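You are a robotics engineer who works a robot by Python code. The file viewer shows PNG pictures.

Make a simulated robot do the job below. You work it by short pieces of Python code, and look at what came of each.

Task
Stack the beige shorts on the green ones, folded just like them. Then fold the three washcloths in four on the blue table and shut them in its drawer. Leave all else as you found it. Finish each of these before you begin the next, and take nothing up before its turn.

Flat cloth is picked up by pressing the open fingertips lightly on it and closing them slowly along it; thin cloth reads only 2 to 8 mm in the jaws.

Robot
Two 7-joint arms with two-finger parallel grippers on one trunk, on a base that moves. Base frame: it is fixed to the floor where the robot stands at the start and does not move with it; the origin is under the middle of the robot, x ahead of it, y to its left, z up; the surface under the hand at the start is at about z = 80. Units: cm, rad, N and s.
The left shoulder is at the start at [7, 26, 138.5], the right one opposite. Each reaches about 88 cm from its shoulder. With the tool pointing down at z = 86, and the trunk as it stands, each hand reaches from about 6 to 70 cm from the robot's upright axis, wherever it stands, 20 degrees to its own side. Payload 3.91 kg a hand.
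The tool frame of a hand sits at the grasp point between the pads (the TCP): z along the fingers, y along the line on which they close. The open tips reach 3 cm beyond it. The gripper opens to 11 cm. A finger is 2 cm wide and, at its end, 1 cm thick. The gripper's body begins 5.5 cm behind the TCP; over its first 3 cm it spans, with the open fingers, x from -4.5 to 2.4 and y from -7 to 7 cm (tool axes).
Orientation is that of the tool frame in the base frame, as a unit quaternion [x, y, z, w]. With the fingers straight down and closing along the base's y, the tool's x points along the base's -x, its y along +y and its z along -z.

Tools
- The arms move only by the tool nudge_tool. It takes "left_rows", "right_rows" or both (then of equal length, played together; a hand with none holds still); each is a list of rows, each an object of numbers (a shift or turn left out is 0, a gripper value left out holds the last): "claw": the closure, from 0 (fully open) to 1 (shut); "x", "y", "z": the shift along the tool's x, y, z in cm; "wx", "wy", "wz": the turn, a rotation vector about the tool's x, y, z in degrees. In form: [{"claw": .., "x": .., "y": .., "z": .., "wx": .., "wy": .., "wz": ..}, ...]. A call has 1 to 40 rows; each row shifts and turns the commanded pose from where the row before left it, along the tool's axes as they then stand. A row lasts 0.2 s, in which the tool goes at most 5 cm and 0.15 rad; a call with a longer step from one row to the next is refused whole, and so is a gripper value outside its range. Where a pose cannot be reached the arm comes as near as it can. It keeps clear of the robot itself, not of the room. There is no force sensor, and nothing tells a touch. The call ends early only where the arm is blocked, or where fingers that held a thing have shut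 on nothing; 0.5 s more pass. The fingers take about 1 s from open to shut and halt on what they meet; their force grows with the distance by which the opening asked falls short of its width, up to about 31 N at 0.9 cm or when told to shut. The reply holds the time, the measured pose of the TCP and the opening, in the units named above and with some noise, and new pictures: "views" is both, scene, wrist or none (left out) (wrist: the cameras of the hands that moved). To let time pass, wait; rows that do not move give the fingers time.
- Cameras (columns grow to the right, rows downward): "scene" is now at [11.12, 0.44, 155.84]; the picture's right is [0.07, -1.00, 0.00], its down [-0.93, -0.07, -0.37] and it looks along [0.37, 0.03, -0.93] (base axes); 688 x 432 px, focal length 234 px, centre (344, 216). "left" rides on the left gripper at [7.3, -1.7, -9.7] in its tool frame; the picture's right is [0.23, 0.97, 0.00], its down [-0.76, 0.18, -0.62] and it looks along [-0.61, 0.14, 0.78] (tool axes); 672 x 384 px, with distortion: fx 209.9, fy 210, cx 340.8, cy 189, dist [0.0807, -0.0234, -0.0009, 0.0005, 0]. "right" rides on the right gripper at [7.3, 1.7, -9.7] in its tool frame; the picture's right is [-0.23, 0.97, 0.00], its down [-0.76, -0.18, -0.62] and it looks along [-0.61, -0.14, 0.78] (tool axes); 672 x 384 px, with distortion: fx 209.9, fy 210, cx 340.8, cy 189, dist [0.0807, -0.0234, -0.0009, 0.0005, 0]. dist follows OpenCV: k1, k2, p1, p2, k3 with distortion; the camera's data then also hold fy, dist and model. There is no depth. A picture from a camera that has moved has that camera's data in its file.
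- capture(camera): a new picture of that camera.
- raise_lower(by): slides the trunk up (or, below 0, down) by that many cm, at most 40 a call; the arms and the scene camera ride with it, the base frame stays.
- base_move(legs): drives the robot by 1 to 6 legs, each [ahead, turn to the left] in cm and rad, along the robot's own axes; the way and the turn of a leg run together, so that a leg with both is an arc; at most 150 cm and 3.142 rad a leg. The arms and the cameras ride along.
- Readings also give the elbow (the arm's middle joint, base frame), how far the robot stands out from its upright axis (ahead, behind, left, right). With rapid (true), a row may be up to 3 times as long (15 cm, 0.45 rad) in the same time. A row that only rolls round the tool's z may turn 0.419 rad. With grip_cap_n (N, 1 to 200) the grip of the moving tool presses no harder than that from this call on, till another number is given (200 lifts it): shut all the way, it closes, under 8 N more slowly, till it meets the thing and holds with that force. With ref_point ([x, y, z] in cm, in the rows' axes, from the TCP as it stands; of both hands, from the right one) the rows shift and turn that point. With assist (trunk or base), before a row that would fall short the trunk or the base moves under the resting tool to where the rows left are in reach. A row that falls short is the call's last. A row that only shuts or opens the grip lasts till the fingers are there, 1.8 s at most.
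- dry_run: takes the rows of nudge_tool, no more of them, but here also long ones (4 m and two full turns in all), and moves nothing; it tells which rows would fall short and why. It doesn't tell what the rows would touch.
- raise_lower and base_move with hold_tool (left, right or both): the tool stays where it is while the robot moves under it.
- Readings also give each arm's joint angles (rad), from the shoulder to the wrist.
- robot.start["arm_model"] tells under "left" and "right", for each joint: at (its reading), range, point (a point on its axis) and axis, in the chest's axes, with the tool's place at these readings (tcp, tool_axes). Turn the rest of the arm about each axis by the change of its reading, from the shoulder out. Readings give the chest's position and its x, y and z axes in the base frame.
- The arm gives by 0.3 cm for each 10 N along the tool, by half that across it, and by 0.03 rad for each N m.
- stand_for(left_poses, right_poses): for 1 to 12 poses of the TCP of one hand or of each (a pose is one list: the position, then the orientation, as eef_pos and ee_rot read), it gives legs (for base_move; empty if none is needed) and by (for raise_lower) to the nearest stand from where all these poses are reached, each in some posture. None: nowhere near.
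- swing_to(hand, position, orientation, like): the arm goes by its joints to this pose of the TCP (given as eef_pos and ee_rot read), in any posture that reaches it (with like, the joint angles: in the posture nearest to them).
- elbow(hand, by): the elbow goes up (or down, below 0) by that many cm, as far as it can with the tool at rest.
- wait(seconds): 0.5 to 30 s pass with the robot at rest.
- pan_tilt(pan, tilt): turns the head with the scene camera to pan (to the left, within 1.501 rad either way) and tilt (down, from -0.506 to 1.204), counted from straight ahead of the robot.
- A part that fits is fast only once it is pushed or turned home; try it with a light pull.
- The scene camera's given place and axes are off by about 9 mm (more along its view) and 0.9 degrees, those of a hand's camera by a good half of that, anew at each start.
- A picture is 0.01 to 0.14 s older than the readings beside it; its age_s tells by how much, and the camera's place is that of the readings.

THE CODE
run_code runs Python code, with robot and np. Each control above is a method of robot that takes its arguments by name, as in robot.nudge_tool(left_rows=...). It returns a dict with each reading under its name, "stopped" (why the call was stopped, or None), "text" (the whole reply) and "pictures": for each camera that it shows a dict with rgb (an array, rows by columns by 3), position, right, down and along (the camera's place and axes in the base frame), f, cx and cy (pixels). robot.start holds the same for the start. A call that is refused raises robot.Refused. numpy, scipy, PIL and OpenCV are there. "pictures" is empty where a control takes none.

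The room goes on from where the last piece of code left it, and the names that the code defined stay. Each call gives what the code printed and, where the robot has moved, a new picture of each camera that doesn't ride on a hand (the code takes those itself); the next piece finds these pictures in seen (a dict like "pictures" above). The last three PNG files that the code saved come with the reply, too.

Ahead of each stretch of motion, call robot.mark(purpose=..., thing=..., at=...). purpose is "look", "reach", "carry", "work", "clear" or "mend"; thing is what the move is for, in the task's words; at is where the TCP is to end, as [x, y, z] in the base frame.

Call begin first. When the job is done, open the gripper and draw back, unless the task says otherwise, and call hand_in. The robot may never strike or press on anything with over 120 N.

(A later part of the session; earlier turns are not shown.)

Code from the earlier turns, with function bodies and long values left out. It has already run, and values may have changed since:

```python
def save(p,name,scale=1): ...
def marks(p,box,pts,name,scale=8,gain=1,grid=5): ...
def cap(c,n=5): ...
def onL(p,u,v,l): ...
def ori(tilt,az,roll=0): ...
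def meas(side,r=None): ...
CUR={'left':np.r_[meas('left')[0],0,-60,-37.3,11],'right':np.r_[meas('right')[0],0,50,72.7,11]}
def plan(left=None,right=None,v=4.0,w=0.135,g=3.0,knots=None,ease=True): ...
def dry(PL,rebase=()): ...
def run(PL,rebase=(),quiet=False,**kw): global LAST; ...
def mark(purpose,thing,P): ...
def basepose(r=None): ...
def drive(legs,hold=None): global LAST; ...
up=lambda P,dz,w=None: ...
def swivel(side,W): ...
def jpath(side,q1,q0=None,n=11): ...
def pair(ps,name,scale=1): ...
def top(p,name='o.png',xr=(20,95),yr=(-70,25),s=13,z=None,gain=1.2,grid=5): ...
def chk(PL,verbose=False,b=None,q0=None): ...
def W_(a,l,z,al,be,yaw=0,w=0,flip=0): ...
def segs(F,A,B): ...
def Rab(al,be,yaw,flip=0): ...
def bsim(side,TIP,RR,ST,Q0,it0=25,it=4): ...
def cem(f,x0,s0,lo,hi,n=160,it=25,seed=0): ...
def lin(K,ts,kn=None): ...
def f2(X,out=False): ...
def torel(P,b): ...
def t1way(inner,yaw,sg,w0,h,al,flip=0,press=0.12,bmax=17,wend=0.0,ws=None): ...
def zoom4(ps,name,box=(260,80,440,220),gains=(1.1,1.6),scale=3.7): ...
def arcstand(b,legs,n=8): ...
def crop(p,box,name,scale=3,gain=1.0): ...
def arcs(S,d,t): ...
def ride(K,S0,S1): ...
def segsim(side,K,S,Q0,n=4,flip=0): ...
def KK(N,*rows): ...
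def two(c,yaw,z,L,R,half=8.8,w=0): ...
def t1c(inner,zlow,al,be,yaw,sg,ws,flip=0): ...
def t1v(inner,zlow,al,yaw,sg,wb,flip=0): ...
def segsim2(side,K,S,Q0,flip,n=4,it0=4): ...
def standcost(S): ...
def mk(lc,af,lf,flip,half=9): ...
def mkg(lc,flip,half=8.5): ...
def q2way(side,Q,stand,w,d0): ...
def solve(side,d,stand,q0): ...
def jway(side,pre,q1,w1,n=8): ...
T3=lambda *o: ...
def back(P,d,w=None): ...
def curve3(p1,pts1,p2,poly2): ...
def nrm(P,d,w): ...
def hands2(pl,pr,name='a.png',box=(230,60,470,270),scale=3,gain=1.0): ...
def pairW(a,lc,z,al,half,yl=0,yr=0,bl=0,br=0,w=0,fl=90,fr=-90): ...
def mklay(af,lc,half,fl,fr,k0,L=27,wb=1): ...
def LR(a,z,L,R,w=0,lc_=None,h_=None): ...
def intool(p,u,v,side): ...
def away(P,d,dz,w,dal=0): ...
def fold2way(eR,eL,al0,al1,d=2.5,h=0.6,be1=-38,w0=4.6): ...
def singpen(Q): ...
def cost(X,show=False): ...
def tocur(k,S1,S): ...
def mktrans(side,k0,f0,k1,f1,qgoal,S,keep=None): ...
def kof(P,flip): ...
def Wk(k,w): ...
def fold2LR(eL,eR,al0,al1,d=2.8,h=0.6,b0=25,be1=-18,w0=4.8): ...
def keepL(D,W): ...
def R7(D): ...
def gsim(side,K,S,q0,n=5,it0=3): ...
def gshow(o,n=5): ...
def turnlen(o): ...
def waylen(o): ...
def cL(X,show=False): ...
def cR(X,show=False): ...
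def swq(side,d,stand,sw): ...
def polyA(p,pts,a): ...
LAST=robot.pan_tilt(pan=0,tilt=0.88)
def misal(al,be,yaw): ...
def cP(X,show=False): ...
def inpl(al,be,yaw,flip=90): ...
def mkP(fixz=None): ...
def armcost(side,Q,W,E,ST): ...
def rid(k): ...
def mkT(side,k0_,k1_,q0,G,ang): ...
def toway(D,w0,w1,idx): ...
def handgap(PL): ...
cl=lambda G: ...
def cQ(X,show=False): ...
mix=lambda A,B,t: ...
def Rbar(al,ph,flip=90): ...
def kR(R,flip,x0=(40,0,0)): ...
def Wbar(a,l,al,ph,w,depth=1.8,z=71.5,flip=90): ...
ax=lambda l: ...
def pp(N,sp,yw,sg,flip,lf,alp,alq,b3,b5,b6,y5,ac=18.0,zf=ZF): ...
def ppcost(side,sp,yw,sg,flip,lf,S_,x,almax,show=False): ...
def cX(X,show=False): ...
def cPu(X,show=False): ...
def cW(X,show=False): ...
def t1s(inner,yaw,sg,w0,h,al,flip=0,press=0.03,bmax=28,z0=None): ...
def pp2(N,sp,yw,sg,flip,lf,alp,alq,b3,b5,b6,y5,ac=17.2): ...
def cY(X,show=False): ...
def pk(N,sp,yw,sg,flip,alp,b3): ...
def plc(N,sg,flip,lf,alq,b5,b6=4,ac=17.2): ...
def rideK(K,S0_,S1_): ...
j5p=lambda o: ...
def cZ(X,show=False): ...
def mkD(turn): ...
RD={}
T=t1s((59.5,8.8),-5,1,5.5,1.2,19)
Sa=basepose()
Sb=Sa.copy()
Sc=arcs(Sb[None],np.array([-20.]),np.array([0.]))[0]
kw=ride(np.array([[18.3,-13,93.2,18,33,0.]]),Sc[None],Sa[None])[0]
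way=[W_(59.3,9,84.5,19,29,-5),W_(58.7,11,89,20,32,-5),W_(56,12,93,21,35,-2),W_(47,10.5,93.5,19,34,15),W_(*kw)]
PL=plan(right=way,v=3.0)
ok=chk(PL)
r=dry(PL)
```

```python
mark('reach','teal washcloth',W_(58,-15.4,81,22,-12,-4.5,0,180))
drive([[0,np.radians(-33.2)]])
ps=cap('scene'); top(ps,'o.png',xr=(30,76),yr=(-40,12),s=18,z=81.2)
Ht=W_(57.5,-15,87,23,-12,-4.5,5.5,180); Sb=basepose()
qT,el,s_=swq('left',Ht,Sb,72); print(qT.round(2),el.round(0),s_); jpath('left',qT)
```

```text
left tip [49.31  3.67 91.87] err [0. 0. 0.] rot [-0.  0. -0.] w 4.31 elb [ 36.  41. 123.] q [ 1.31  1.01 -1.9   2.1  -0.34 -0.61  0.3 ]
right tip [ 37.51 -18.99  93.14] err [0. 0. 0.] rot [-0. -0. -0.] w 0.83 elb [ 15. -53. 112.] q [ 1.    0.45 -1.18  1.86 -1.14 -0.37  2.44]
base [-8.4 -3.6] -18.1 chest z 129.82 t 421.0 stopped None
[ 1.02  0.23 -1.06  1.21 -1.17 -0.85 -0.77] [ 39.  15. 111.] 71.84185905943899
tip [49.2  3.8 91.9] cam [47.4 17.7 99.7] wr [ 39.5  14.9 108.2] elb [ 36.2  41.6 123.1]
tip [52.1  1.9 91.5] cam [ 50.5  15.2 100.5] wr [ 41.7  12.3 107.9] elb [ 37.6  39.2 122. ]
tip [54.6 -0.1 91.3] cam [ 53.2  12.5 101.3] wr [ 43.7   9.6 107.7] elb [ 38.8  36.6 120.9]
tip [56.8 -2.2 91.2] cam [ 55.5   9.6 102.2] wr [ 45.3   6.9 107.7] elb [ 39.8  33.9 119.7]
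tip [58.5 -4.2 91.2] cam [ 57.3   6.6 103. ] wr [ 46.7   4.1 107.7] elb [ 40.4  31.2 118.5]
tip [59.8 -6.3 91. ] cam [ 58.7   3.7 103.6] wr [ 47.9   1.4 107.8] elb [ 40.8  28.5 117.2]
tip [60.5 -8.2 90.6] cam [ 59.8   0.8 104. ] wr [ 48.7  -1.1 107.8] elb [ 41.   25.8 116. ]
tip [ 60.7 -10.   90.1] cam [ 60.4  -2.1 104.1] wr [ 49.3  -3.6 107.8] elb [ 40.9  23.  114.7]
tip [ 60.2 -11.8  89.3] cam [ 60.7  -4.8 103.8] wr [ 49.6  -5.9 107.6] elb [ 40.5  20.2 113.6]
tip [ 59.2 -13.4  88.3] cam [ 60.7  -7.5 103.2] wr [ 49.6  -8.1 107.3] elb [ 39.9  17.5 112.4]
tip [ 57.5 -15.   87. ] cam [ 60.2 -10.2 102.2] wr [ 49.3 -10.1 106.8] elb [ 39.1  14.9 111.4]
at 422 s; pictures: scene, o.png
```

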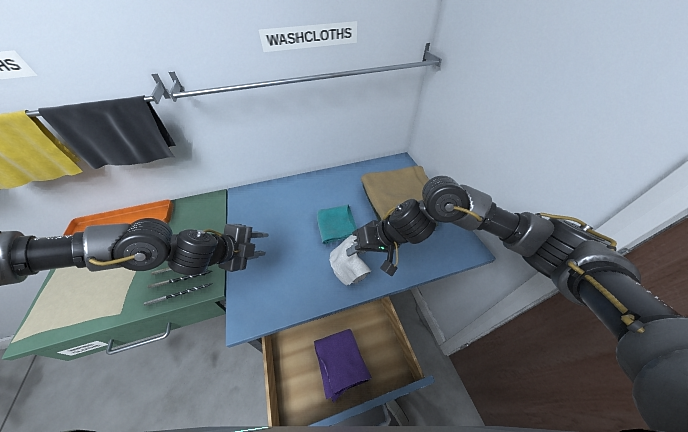

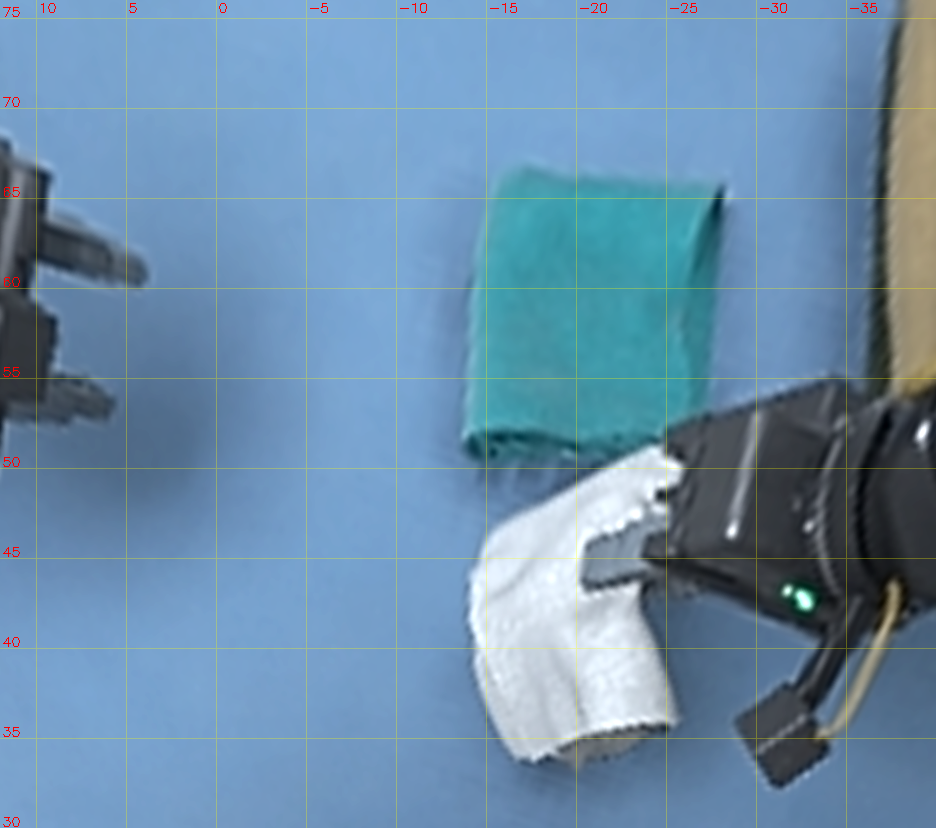

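```python
qL=np.array(LAST['left_joint angles']); Sb=basepose(); Sc=arcs(Sb[None],np.array([-20.]),np.array([0.]))[0]
kLn=np.r_[kof(CUR['left'],108),108]; print(kLn.round(0))
def cT(X,show=False):
    N=len(X); x=X.T; alp,alq,b3,b5=x[7:11]; P=pk(N,(58,-14.3),-4.5,-1,180,alp,b3); Pq=plc(N,-1,180,-2.7,alq,b5); Wt=Pq[:,0].copy(); Wt[:,0]=x[11]; Wt[:,1]=x[12]; Wt[:,2]=93.2
    mid=(kLn+np.array([57.5,-15.3,88,22,-12,-4.5,180]))/2
    K=np.concatenate([KK(N,kLn,list(mid[:,None]+x[:7])),P,rideK(Wt,np.tile(Sc,(N,1)),np.tile(Sb,(N,1)))[:,None]],1)
    o3=gsim('left',K,Sb,qL,7); o4=gsim('left',np.concatenate([Wt[:,None],Pq],1),Sc,o3['Q'][:,-1],6)
    if show: gshow(o3,7); print(); gshow(o4,6); return o3,o4,K[0]
    return j5p(o3)+j5p(o4)+np.maximum(0,alq-20)**2*0.05+1.5e-3*(alp-alq)**2+5e-4*((b3-28)**2+(b5-28)**2)+3e-3*(waylen(o4)+waylen(o3))+2e-3*turnlen(o3)
c,xT=cem(cT,np.r_[np.zeros(7),22,20,28,30,30,4],np.r_[2,2,1,6,6,8,8,4,2,5,5,4,2],np.r_[-6,-6,-2,-25,-25,-30,-30,5,0,0,0,22,3],np.r_[6,6,5,25,25,30,30,45,25,45,40,42,15],n=220,it=22); print(c,xT.round(1)); o3,o4,KT=cT(xT[None],True)
```

```text
[ 49.   4.  92.  38. -20. -25. 108.]
0.5164636724446344 [ 0.2 -0.7 -0.2 -4.9 -2.9 -0.9 -0.9 17.  16.7 27.9 28.  24.4  3. ]
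   [ 49.   4.  92.  38. -20. -25. 108.] [ 1.31  1.01 -1.9   2.1  -0.34 -0.61  0.3 ] elb [ 36.  42. 123.] wr [ 40.  15. 108.] cam [ 47.  18. 100.] 0.0
   [ 54.  -7.  90.  25. -19. -16. 143.] [ 1.46  0.59 -1.94  1.75 -0.66 -0.43  0.17] elb [ 43.  27. 125.] wr [ 46.   2. 109.] cam [ 56.   4. 102.] 0.0
   [ 58. -15.  88.  17. -12.  -4. 180.] [ 1.52  0.17 -2.05  1.24 -0.82 -0.14 -0.2 ] elb [ 43.  11. 126.] wr [ 51. -10. 109.] cam [ 62. -11. 103.] 0.0
   [ 58. -15.  81.  17. -12.  -4. 180.] [ 1.39  0.12 -2.1   1.05 -0.71 -0.12 -0.29] elb [ 42.   9. 121.] wr [ 52. -10. 102.] cam [ 62. -11.  96.] 0.0
   [ 58. -18.  81.  17. -28.  -4. 180.] [ 1.32  0.25 -2.04  1.13 -0.44 -0.11 -0.35] elb [ 42.  14. 119.] wr [ 52.  -7. 100.] cam [63. -9. 94.] 0.0
   [ 55. -21.  93.  20. -28.  -4. 180.] [ 1.52  0.25 -1.95  1.44 -0.65 -0.28 -0.13] elb [ 44.  14. 127.] wr [ 48. -11. 111.] cam [ 59. -13. 106.] 0.0
   [ 43.  -3.  93.  20. -28.   0. 180.] [ 1.53  0.7  -2.03  2.19 -0.68 -0.69  0.02] elb [ 42.  31. 127.] wr [ 36.   7. 111.] cam [ 47.   6. 106.] 0.0

   [ 24.   3.  93.  20. -28.   0. 180.] [ 1.53  0.7  -2.03  2.19 -0.68 -0.69  0.02] elb [ 23.  37. 127.] wr [ 17.  13. 111.] cam [ 28.  12. 106.] 0.0
   [ 19.  -6.  92.  20. -28.   0. 180.] [ 1.53  0.34 -2.04  2.18 -0.88 -0.83  0.45] elb [ 25.  24. 127.] wr [ 11.   4. 111.] cam [ 22.   3. 106.] 0.0
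   [ 17.  -6.  80.  17. -28.   0. 180.] [ 1.24  0.39 -2.11  1.94 -0.44 -0.85 -0.08] elb [ 23.  26. 116.] wr [11.  4. 99.] cam [21.  3. 93.] 0.0
   [ 17.   3.  76.  17. -16.   0. 180.] [ 1.21  0.44 -2.2   1.92 -0.56 -0.86 -0.06] elb [ 22.  29. 116.] wr [11.  9. 96.] cam [21.  9. 90.] 0.0
   [ 17.   6.  70.  17.  -4.   0. 180.] [ 1.14  0.32 -2.22  1.73 -0.78 -0.81  0.06] elb [ 21.  25. 113.] wr [11.  8. 91.] cam [21.  9. 85.] 0.0
   [ 18.   6.  82.  20.  -4.   0. 180.] [ 1.36  0.32 -2.13  2.06 -1.2  -0.8   0.51] elb [ 24.  23. 121.] wr [ 11.   8. 103.] cam [21.  9. 98.] 0.0
at 422 s; pictures: none, as the robot has not moved
```

```python
T=t1s((57.8,-18.1),-4.5,-1,5.5,1.2,18,flip=180)
way=[Wk(KT[1],5),up(T[0],6.5),up(T[0],3.5)]
for w_ in way: w_[5]+=360*np.round((CUR['left'][5]+50-w_[5])/360)
print(CUR['left'].round(0),np.array(way).round(0),T[-1].round(0))
PL=plan(left=way,v=3.5); ok=chk(PL); r=dry(PL); print(handgap(PL))
if ok and 'every row' in r['text']:
    run(PL); pl=cap('left'); save(pl,'a.png',1.5); top(pl,'o.png',xr=(44,72),yr=(-32,-2),s=24,z=81.1,gain=1.0)
```

```text
[ 49.   4.  92.  42. -49.  77.   4.] [[ 54.  -7.  90.  31. -51. 104.   5.]
 [ 58. -15.  87.  21. -36. 147.   6.]
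 [ 58. -15.  84.  21. -36. 147.   6.]] [ 58. -18.  81.  33. -60. 120.   0.]
left n 10 err 0.0 elbow l 10..42 zmin 123 end [ 43.  10. 124.] wrist lmin -11 amax 52 camz 99.3 j2min 0.14 margin j4 0.45 qend [ 1.45  0.14 -2.08  1.14 -0.77 -0.16 -0.24]
rows 10
every row is in reach
17.194141496083645
left tip [ 58.06 -15.41  84.38] err [ 0.05 -0.    0.02] rot [ 0.1  0.1 -0.1] w 5.62 elb [ 43.  10. 124.] q [ 1.44  0.14 -2.07  1.14 -0.78 -0.16 -0.26]
right tip [ 37.52 -19.05  93.13] err [ 0.   -0.06 -0.02] rot [ 0.1 -0.1  0.1] w 0.83 elb [ 15. -53. 112.] q [ 1.    0.45 -1.18  1.86 -1.14 -0.37  2.44]
base [-8.4 -3.6] -18.1 chest z 129.75 t 425.1 stopped None
at 425 s; pictures: scene, a.png, o.png
```

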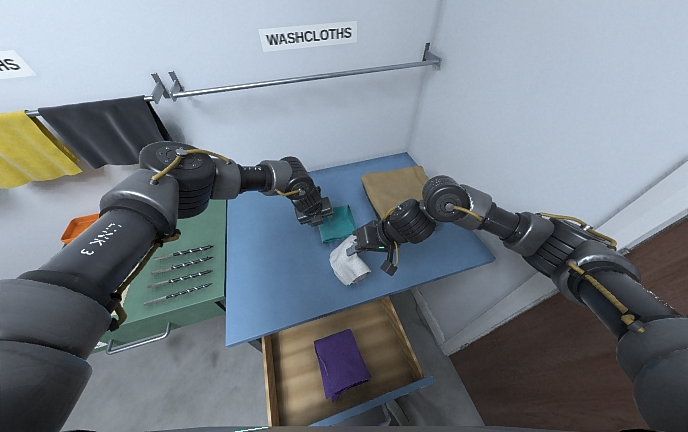

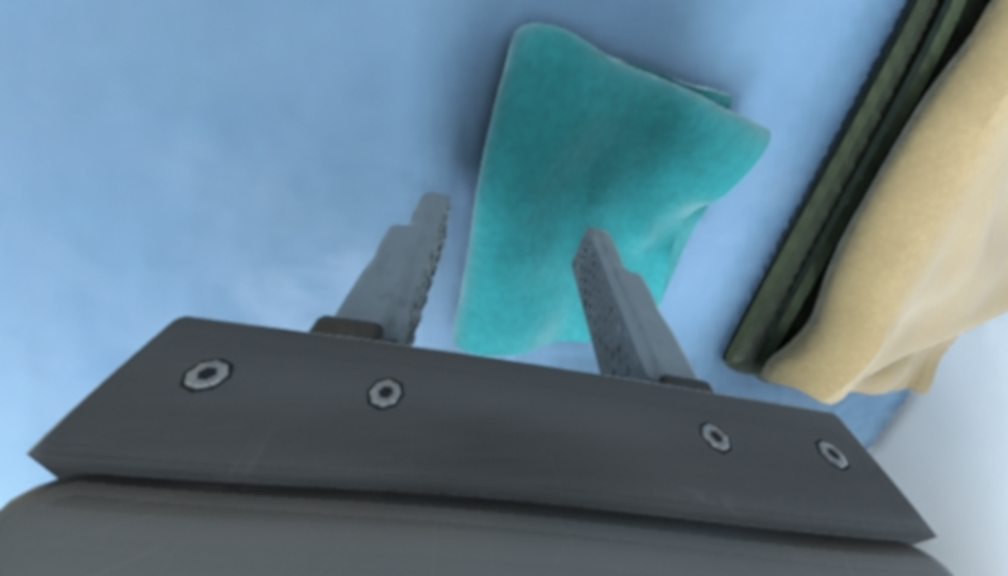

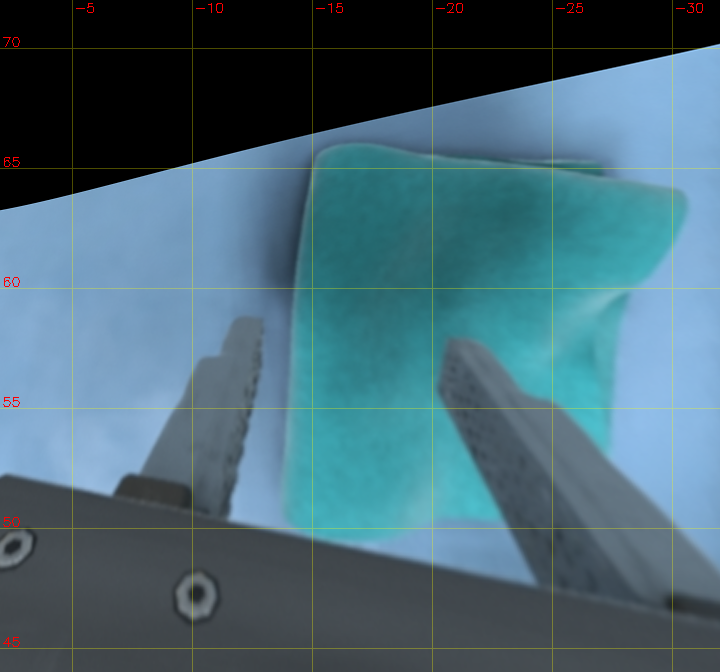

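```python
T=t1s((57.9,-18.0),-4.5,-1,5.5,1.2,18,flip=180)
PL=plan(left=[T[0]],v=1.4); ok=chk(PL); r=dry(PL)
if ok and 'every row' in r['text']:
    run(PL)
    e=meas('left')[0]-T[0][:3]
    if abs(e[2])<0.5:
        PL=plan(left=T[1:],g=0.5,v=1,ease=False)
        if chk(PL): run(PL)
    pl=cap('left'); marks(pl,(200,0,540,260),[],'a.png',scale=3.2,grid=10,gain=1.0)
```

```text
left n 4 err 0.0 elbow l 9..10 zmin 121 end [ 42.   9. 121.] wrist lmin -11 amax 52 camz 95.8 j2min 0.11 margin j3 0.47 qend [ 1.38  0.11 -2.09  1.05 -0.72 -0.15 -0.3 ]
rows 4
every row is in reach
left tip [ 58.13 -15.34  81.02] err [ 0.02 -0.03  0.17] rot [-0.   0.  -0.1] w 5.6 elb [ 42.   9. 121.] q [ 1.38  0.12 -2.09  1.05 -0.72 -0.15 -0.3 ]
right tip [ 37.48 -19.03  93.17] err [-0.03 -0.05  0.03] rot [ 0.1 -0.2  0.1] w 0.83 elb [ 15. -53. 112.] q [ 1.    0.45 -1.18  1.86 -1.14 -0.37  2.44]
base [-8.4 -3.6] -18.1 chest z 129.77 t 426.3 stopped None
left n 12 err 0.0 elbow l 9..15 zmin 119 end [ 42.  15. 119.] wrist lmin -11 amax 52 camz 94.0 j2min 0.11 margin j3 0.48 qend [ 1.31  0.25 -2.02  1.14 -0.43 -0.14 -0.37]
left tip [ 58.03 -17.45  81.28] err [0.09 0.02 0.19] rot [-0.2  0.   0.2] w 1.37 elb [ 42.  14. 119.] q [ 1.32  0.25 -2.05  1.15 -0.42 -0.14 -0.34]
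right tip [ 37.48 -19.01  93.15] err [-0.04 -0.03  0.01] rot [-0.  -0.   0.1] w 0.83 elb [ 15. -53. 112.] q [ 1.    0.45 -1.18  1.86 -1.14 -0.37  2.44]
base [-8.4 -3.6] -18.1 chest z 129.77 t 430.0 stopped None
at 430 s; pictures: scene, a.png
```

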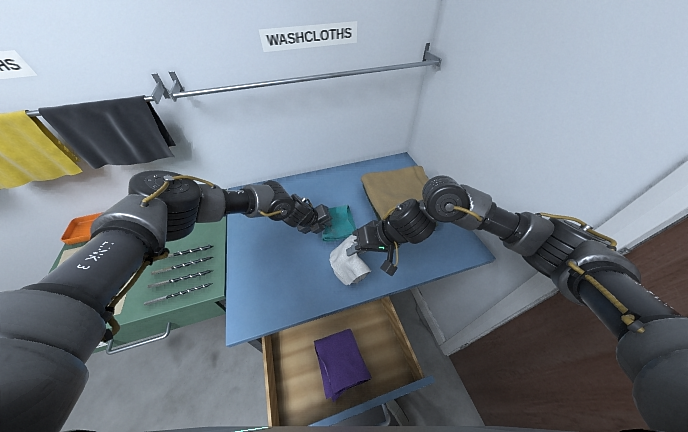

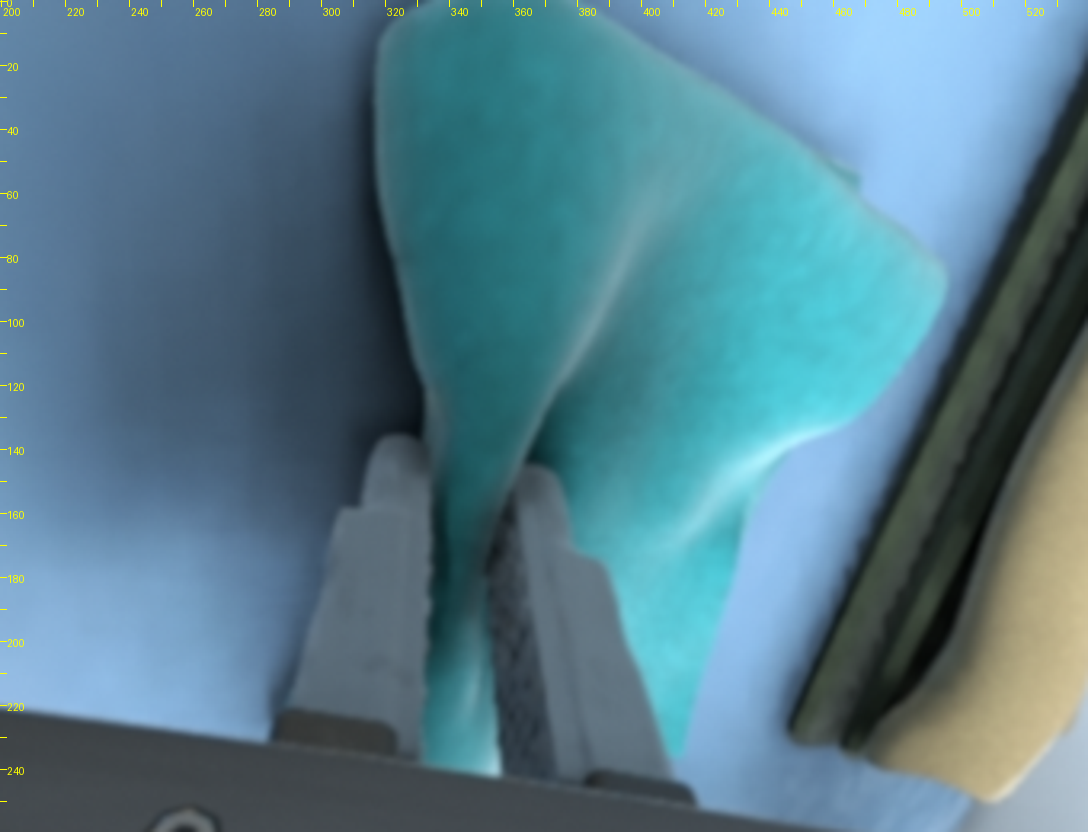

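```python
mark('carry','teal washcloth',W_(17.2,6.3,70,17,-4,0,0,180))
way=[W_(57.8,-18.3,84.5,18,-28,-4.5,0,180),W_(57.5,-20.3,89,19,-28,-4.5,0,180),W_(57,-19.5,93.3,20,-29,-4,0,180),W_(54,-9,93.8,20,-29,-2,0,180),W_(45,0,93.6,20,-29,0,0,180)]
PL=plan(left=way,v=3.0); ok=chk(PL); r=dry(PL); print(handgap(PL))
if ok and 'every row' in r['text']:
    run(PL); pr=cap('right'); pl=cap('left'); pair([pl,pr],'a.png',1.2)
```

```text
left n 14 err 0.0 elbow l 14..35 zmin 119 end [ 40.  35. 128.] wrist lmin -10 amax 52 camz 94.1 j2min 0.24 margin j4 0.32 qend [ 1.55  0.83 -2.06  2.19 -0.59 -0.63 -0.12]
rows 14
every row is in reach
17.26002790150857
left tip [45.05 -0.06 93.6 ] err [ 0.05 -0.06 -0.  ] rot [0.2 0.  0.1] w 1.31 elb [ 41.  35. 128.] q [ 1.54  0.83 -2.05  2.19 -0.6  -0.63 -0.11]
right tip [ 37.53 -19.05  93.13] err [ 0.02 -0.07 -0.02] rot [ 0.1 -0.1  0.1] w 0.83 elb [ 15. -53. 112.] q [ 1.    0.45 -1.18  1.86 -1.14 -0.37  2.44]
base [-8.4 -3.6] -18.1 chest z 129.72 t 433.5 stopped None
at 435 s; pictures: scene, a.png
```

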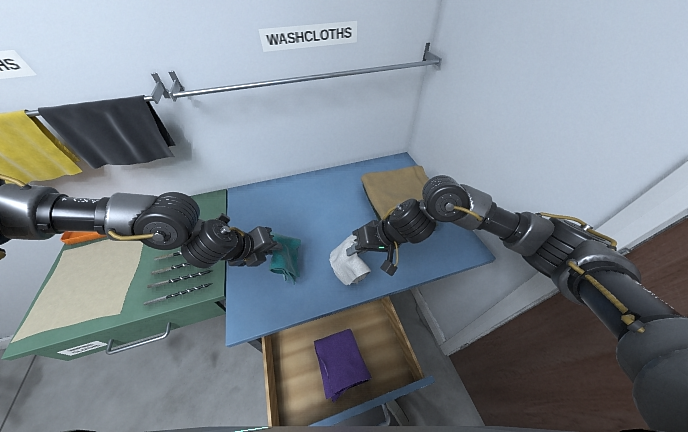

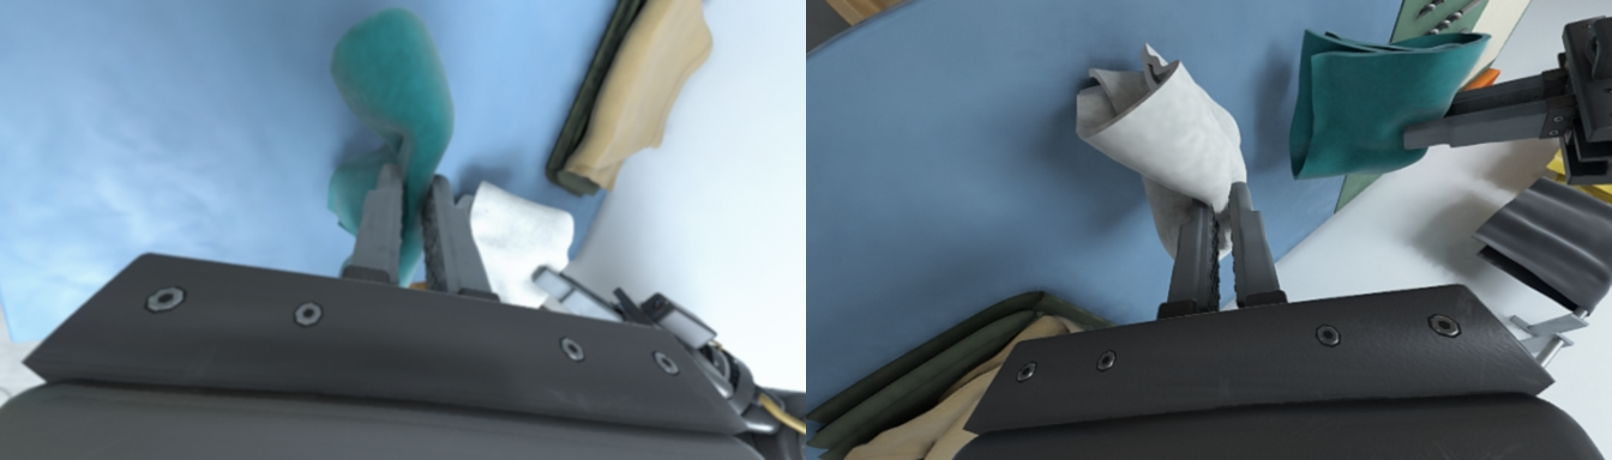

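```python
mark('carry','white washcloth',W_(17.2,-24.3,70,14,4,0))
drive([[-19.8,0]])
ps=cap('scene'); pr=cap('right'); pl=cap('left'); marks(pr,(215,0,600,240),[],'a.png',scale=3.6,grid=10,gain=1.1); marks(ps,(230,200,420,370),[],'b.png',scale=6,grid=10,gain=1.0); marks(pl,(250,0,520,270),[],'c.png',scale=3.6,grid=10,gain=1.0)
```

```text
left tip [26.38  6.01 93.54] err [0. 0. 0.] rot [ 0. -0.  0.] w 1.31 elb [ 22.  41. 128.] q [ 1.54  0.82 -2.05  2.2  -0.61 -0.64 -0.11]
right tip [ 18.86 -12.95  93.08] err [0. 0. 0.] rot [0. 0. 0.] w 0.83 elb [ -4. -47. 112.] q [ 1.    0.45 -1.18  1.86 -1.14 -0.37  2.44]
base [-27.3   3. ] -17.9 chest z 129.72 t 436.8 stopped None
at 439 s; pictures: scene, a.png, b.png, c.png
```

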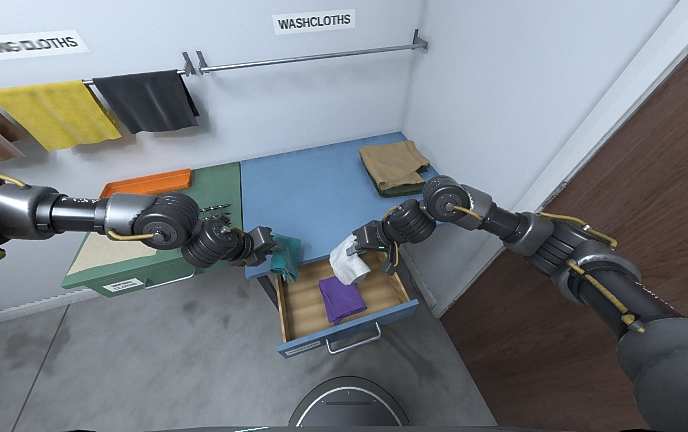

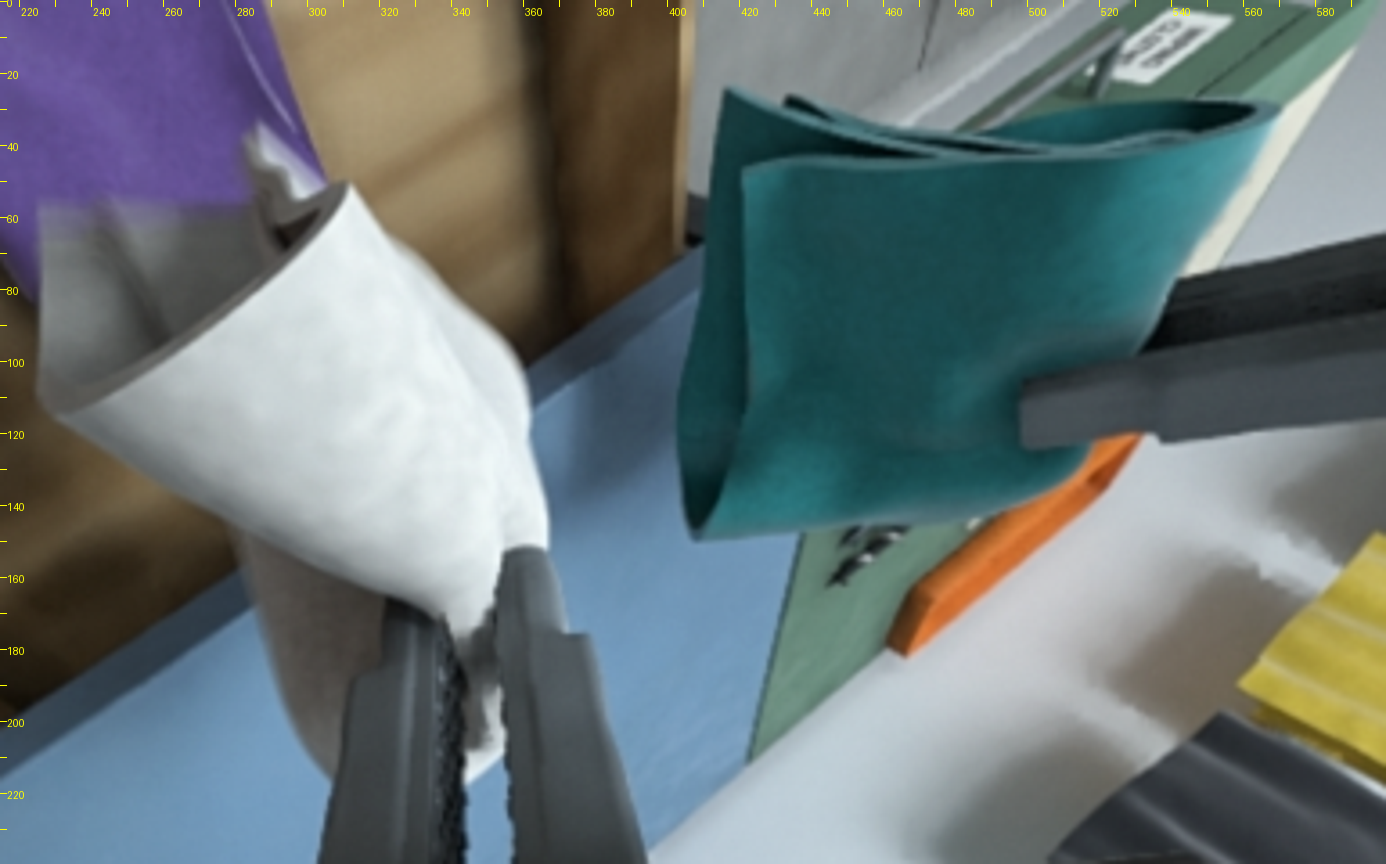

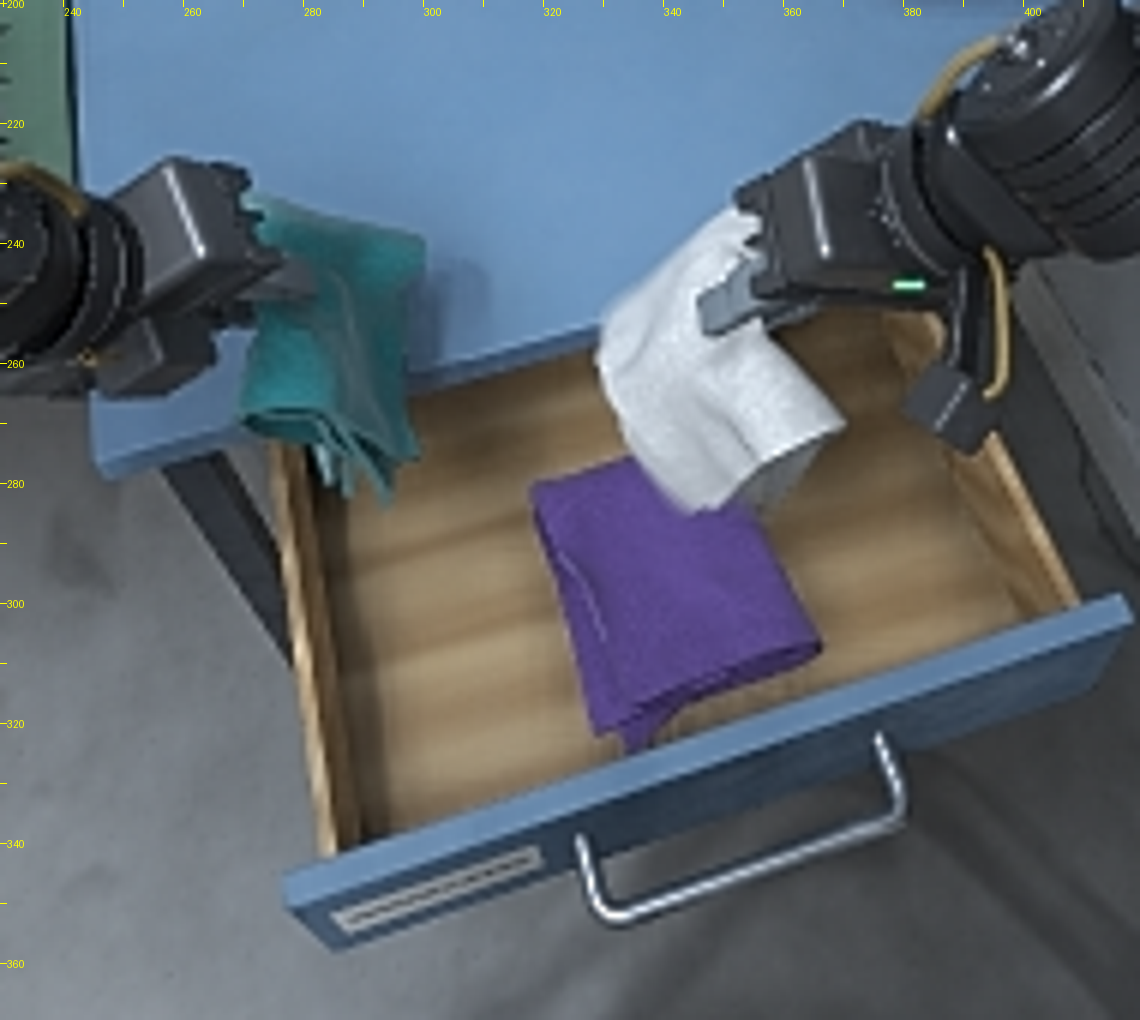

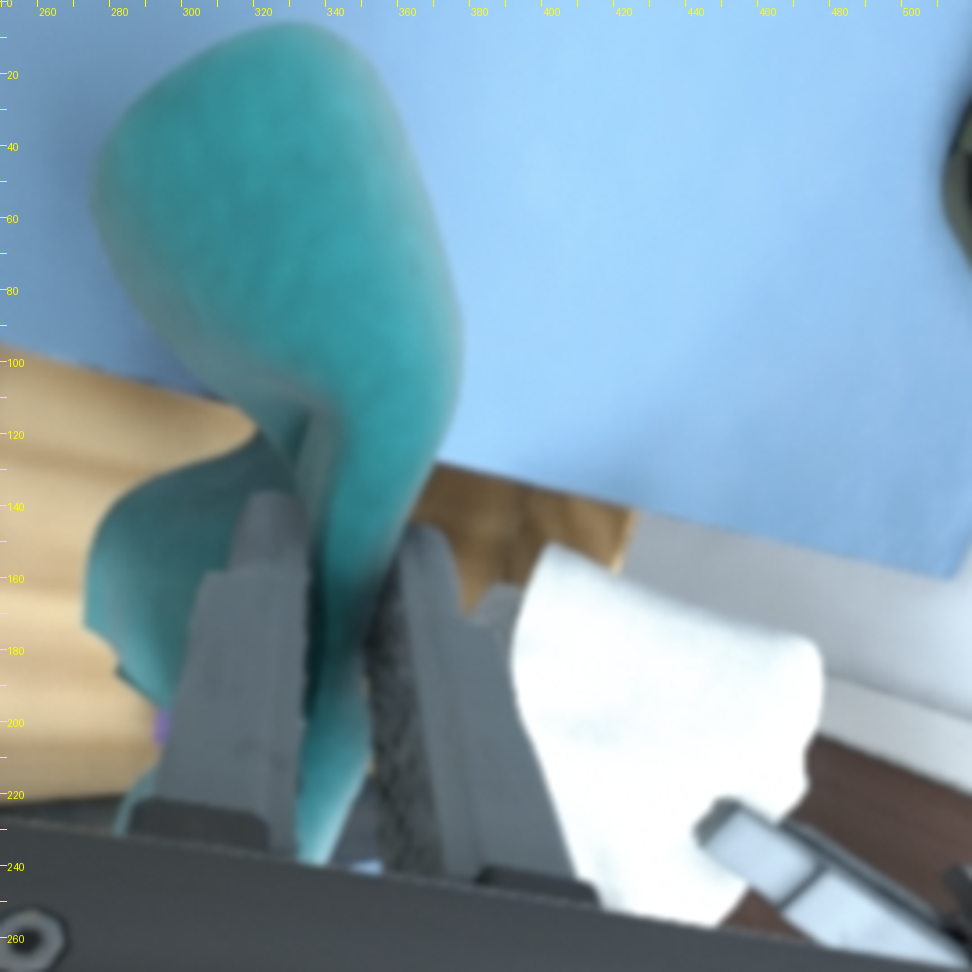

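```python
print('white far top',T3((pl,472,178),(ps,351,234)),T3((pl,472,178),(pr,335,225)))
print('white far low',[onL(pl,403,151,l).round(1) for l in (-9,-11,-13,-15)])
print('teal near low',T3((pr,416,24),(ps,294,283)),'top layer near',T3((pr,421,46),(ps,299,276)),'near fold end',T3((pr,568,30),(ps,270,269)))
print('teal far low',T3((pr,408,149),(ps,300,239)),'bottom layer near',T3((pr,432,27),(ps,287,282)),T3((pr,432,27),(ps,284,280)))
print('teal far top',T3((pl,330,6),(pr,505,138)),T3((pl,300,20),(ps,272,232)))
top(ps,'o.png',xr=(0,36),yr=(-34,16),s=20,z=69,gain=1.1)
```

```text
white far top [ 25.  -15.5  92.3] [ 25.1 -15.6  92.5]
white far low [array([26.2, -9. , 85.9]), array([ 26.1, -11. ,  84.3]), array([ 25.9, -13. ,  82.6]), array([ 25.7, -15. ,  81. ])]
teal near low [19.7  4.3 83.1] top layer near [20.1  2.3 85.7] near fold end [19.8  8.4 94.8]
teal far low [31.7 -0.6 87.5] bottom layer near [20.5  6.1 83.6] [21.3  7.  83.1]
teal far top [32.4  9.1 94.7] [33.7  7.8 90.6]
at 439 s; pictures: o.png
```

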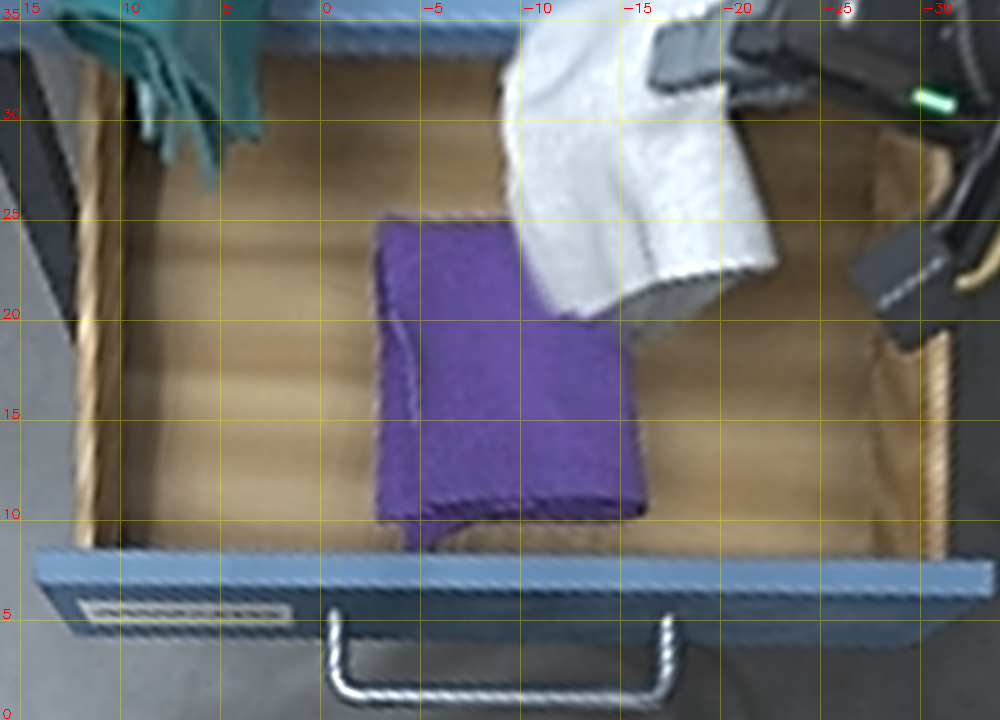

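```python
lay=[W_(17.6,-11.8,87,15,33,0),W_(17.3,-12.3,82.6,13,33,0),W_(17.3,-15.3,80.8,13,30,0),W_(17.3,-18.7,79.3,13,24,0),W_(17.3,-21.6,76.6,13,15,0),W_(17.3,-23.4,73.2,13,8,0),W_(17.3,-24.0,70.2,13,4,0)]
PL=plan(right=lay,v=2.5); ok=chk(PL); r=dry(PL); print(handgap(PL))
def bodylow(PL,s):
    o=[]
    for d in PL[s]:
        R=ori(*d[3:6]); P=d[:3]+np.array([[x,y,z] for x in (-4.5,2.4) for y in (-7,7) for z in (-8.5,-11.5)])@R.T; o.append(P[P[:,2].argmin()])
    return np.array(o).round(1)
print(bodylow(PL,'right')[-5:])
if ok and 'every row' in r['text']:
    run(PL); ps=cap('scene'); pr=cap('right'); save(pr,'a.png',1.4); top(ps,'o.png',xr=(0,36),yr=(-34,16),s=20,z=69,gain=1.1)
```

```text
right n 13 err 0.0 elbow l -47..-43 zmin 106 end [ -5. -43. 106.] wrist lmin -33 amax 13 camz 81.8 j2min 0.36 margin j5 0.34 qend [ 0.86  0.36 -1.47  1.34 -0.93 -0.63  1.94]
rows 13
every row is in reach
19.512265380509135
[[ 13.  -29.7  82.9]
 [ 13.  -30.7  81.8]
 [ 13.  -31.3  80.2]
 [ 13.1 -31.6  78.4]
 [ 13.  -31.5  77.4]]
left tip [26.31  6.03 93.59] err [-0.06  0.02  0.05] rot [-0.  -0.1 -0.1] w 1.31 elb [ 22.  41. 128.] q [ 1.54  0.82 -2.05  2.2  -0.61 -0.64 -0.11]
right tip [ 17.22 -24.04  70.28] err [-0.08 -0.04  0.08] rot [ 0.2  0.2 -0.2] w 0.82 elb [ -6. -43. 106.] q [ 0.85  0.36 -1.45  1.34 -0.94 -0.63  1.93]
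base [-27.3   3. ] -17.9 chest z 129.72 t 442.1 stopped None
at 442 s; pictures: scene, a.png, o.png
```

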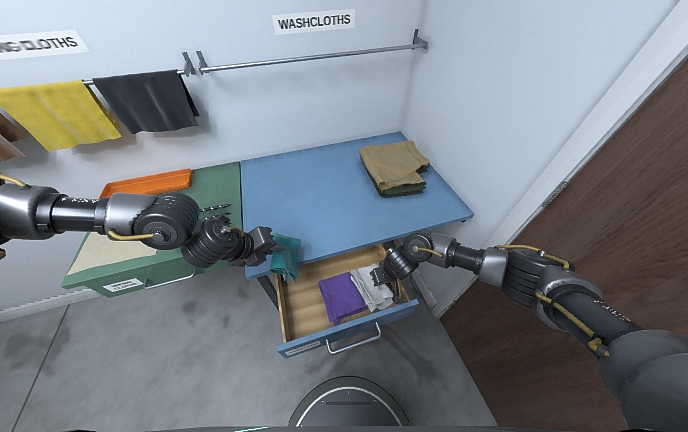

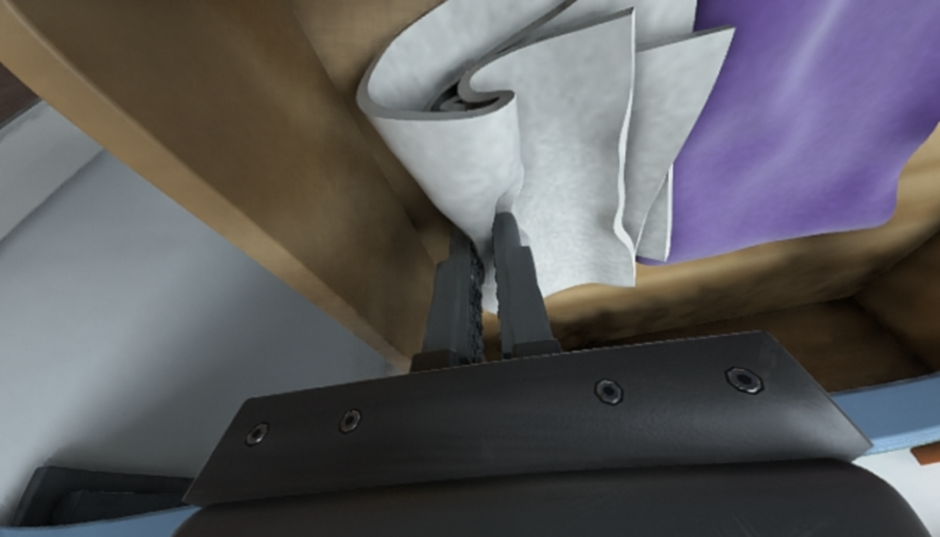

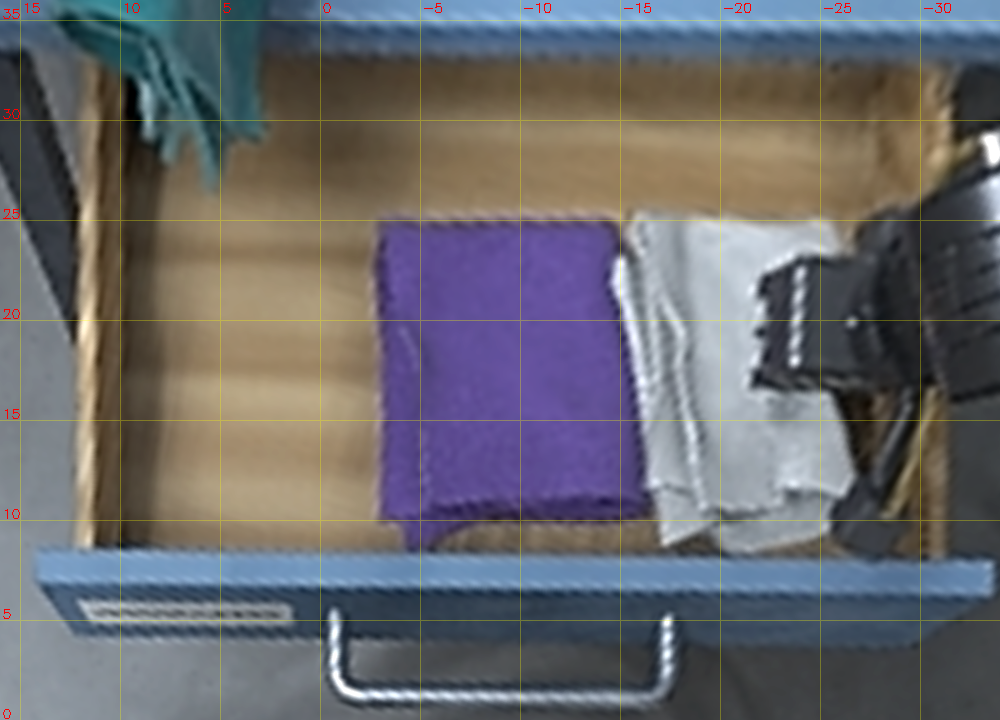

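```python
way=[W_(17.3,-23.6,70.2,13,4,0,2.8),W_(17.0,-23.5,73,13,4,0,3.0),W_(16.8,-23.3,77,14,5,0,3.0),W_(18,-24,84,17,10,0,3.0)]
mark('clear','white washcloth',way[-1])
PL=plan(right=way,v=2.5,g=1.2); ok=chk(PL); r=dry(PL)
if ok and 'every row' in r['text']:
    run(PL); ps=cap('scene'); pr=cap('right'); save(pr,'a.png',1.4); top(ps,'o.png',xr=(0,36),yr=(-34,16),s=20,z=69,gain=1.1)
```

```text
right n 9 err 0.0 elbow l -48..-43 zmin 106 end [ -5. -48. 111.] wrist lmin -32 amax 13 camz 81.8 j2min 0.35 margin j5 0.22 qend [ 0.98  0.48 -1.29  1.73 -1.25 -0.59  2.26]
rows 9
every row is in reach
left tip [26.3   6.04 93.58] err [-0.08  0.03  0.04] rot [-0.  -0.1 -0.1] w 1.31 elb [ 22.  41. 128.] q [ 1.54  0.82 -2.05  2.19 -0.61 -0.64 -0.11]
right tip [ 17.83 -23.98  84.08] err [-0.17  0.02  0.08] rot [-0.3 -0.1 -0.2] w 2.92 elb [ -5. -48. 111.] q [ 0.99  0.49 -1.3   1.74 -1.25 -0.6   2.28]
base [-27.3   3. ] -17.9 chest z 129.73 t 444.5 stopped None
at 445 s; pictures: scene, a.png, o.png
```

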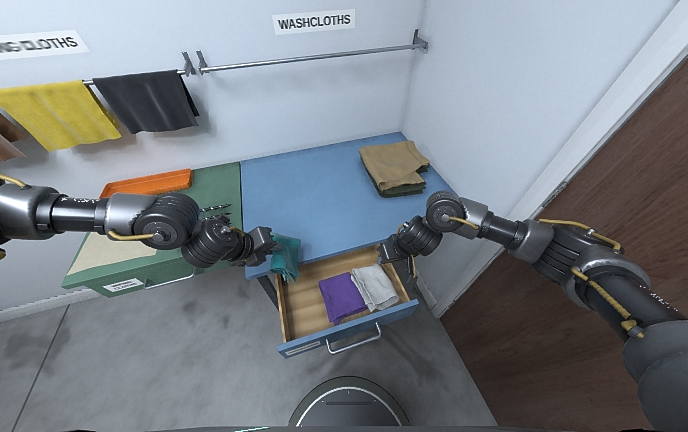

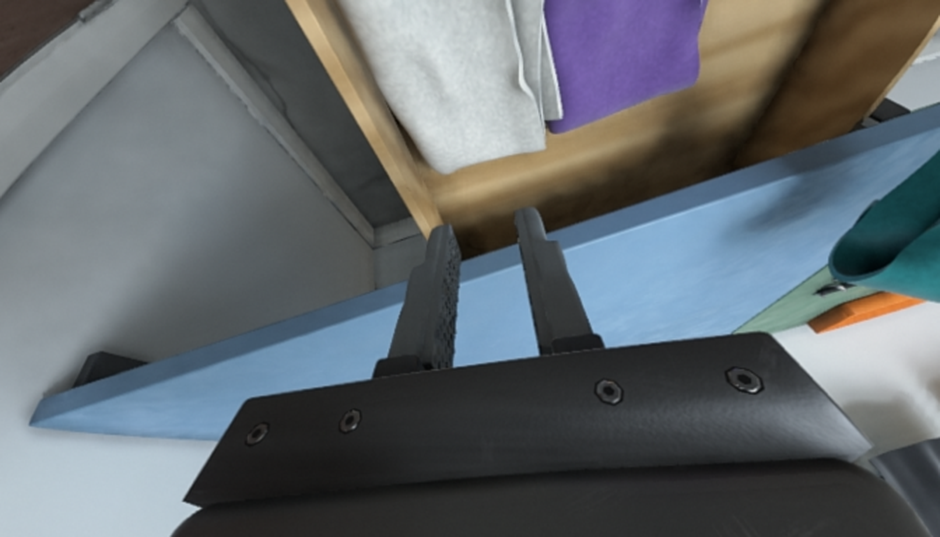

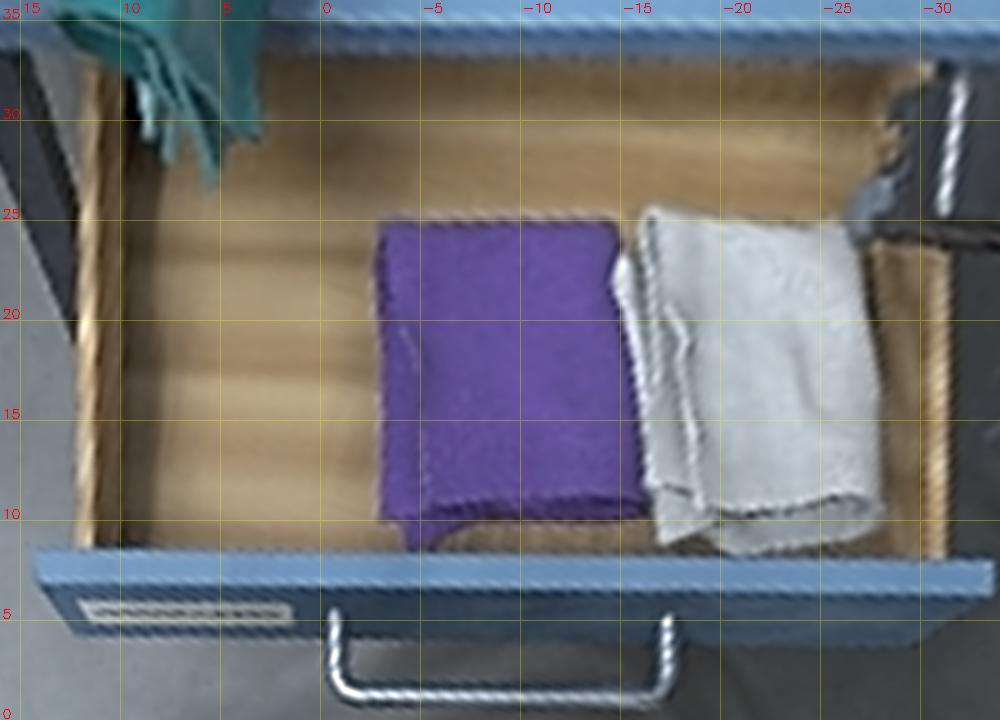

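```python
f=lambda a,l,z,al,be,w=0: W_(a,l,z,al,be,0,w,180)
lay=[f(19.5,-2.5,92.5,18,-29),f(17.8,-5.8,86,16,-29),f(17.6,-5.6,80.9,15,-29),f(17.6,-2.7,79.2,15,-27),f(17.6,0.7,77.9,14,-22),f(17.6,3.6,75.7,14,-14),f(17.6,5.3,72.9,14,-8),f(17.6,5.9,70.4,14,-4)]
mark('carry','teal washcloth',lay[-1])
PL=plan(left=lay,v=2.5); ok=chk(PL); r=dry(PL); print(handgap(PL)); print(bodylow(PL,'left')[-5:]); print(PL['left'][:7].round(1))
if ok and 'every row' in r['text']:
    run(PL); ps=cap('scene'); pl=cap('left'); save(pl,'a.png',1.4); top(ps,'o.png',xr=(0,36),yr=(-34,16),s=20,z=69,gain=1.1)
```

```text
left n 17 err 0.0 elbow l 24..41 zmin 114 end [ 22.  24. 114.] wrist lmin 4 amax 21 camz 85.5 j2min 0.33 margin j4 0.27 qend [ 1.17  0.33 -2.22  1.72 -0.78 -0.73  0.06]
rows 17
every row is in reach
13.432675650636433
[[11.2 10.1 81.9]
 [11.2 11.8 81.2]
 [11.2 12.9 79.8]
 [11.2 13.4 78. ]
 [11.2 13.4 77.1]]
[[ 26.4   6.   93.5  34.5 -52.7 122.    0. ]
 [ 25.6   5.1  93.5  34.4 -53.  121.7   0. ]
 [ 24.    3.2  93.4  34.3 -53.7 121.2   0. ]
 [ 22.4   1.3  93.3  34.1 -54.4 120.6   0. ]
 [ 20.8  -0.6  93.   34.  -55.1 120.    0. ]
 [ 19.4  -2.6  92.4  33.7 -56.3 119.1   0. ]
 [ 18.6  -4.2  90.8  33.4 -57.4 118.1   0. ]]
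left tip [17.49  5.87 70.48] err [-0.11 -0.03  0.08] rot [-0.3  0.3 -0.2] w 1.3 elb [ 22.  26. 113.] q [ 1.14  0.36 -2.15  1.73 -0.8  -0.75  0.02]
right tip [ 17.89 -24.02  84.06] err [-0.11 -0.02  0.06] rot [-0.3 -0.1 -0.2] w 2.92 elb [ -5. -48. 111.] q [ 0.99  0.48 -1.3   1.74 -1.25 -0.6   2.28]
base [-27.3   3. ] -17.9 chest z 129.71 t 448.3 stopped None
at 448 s; pictures: scene, a.png, o.png
```

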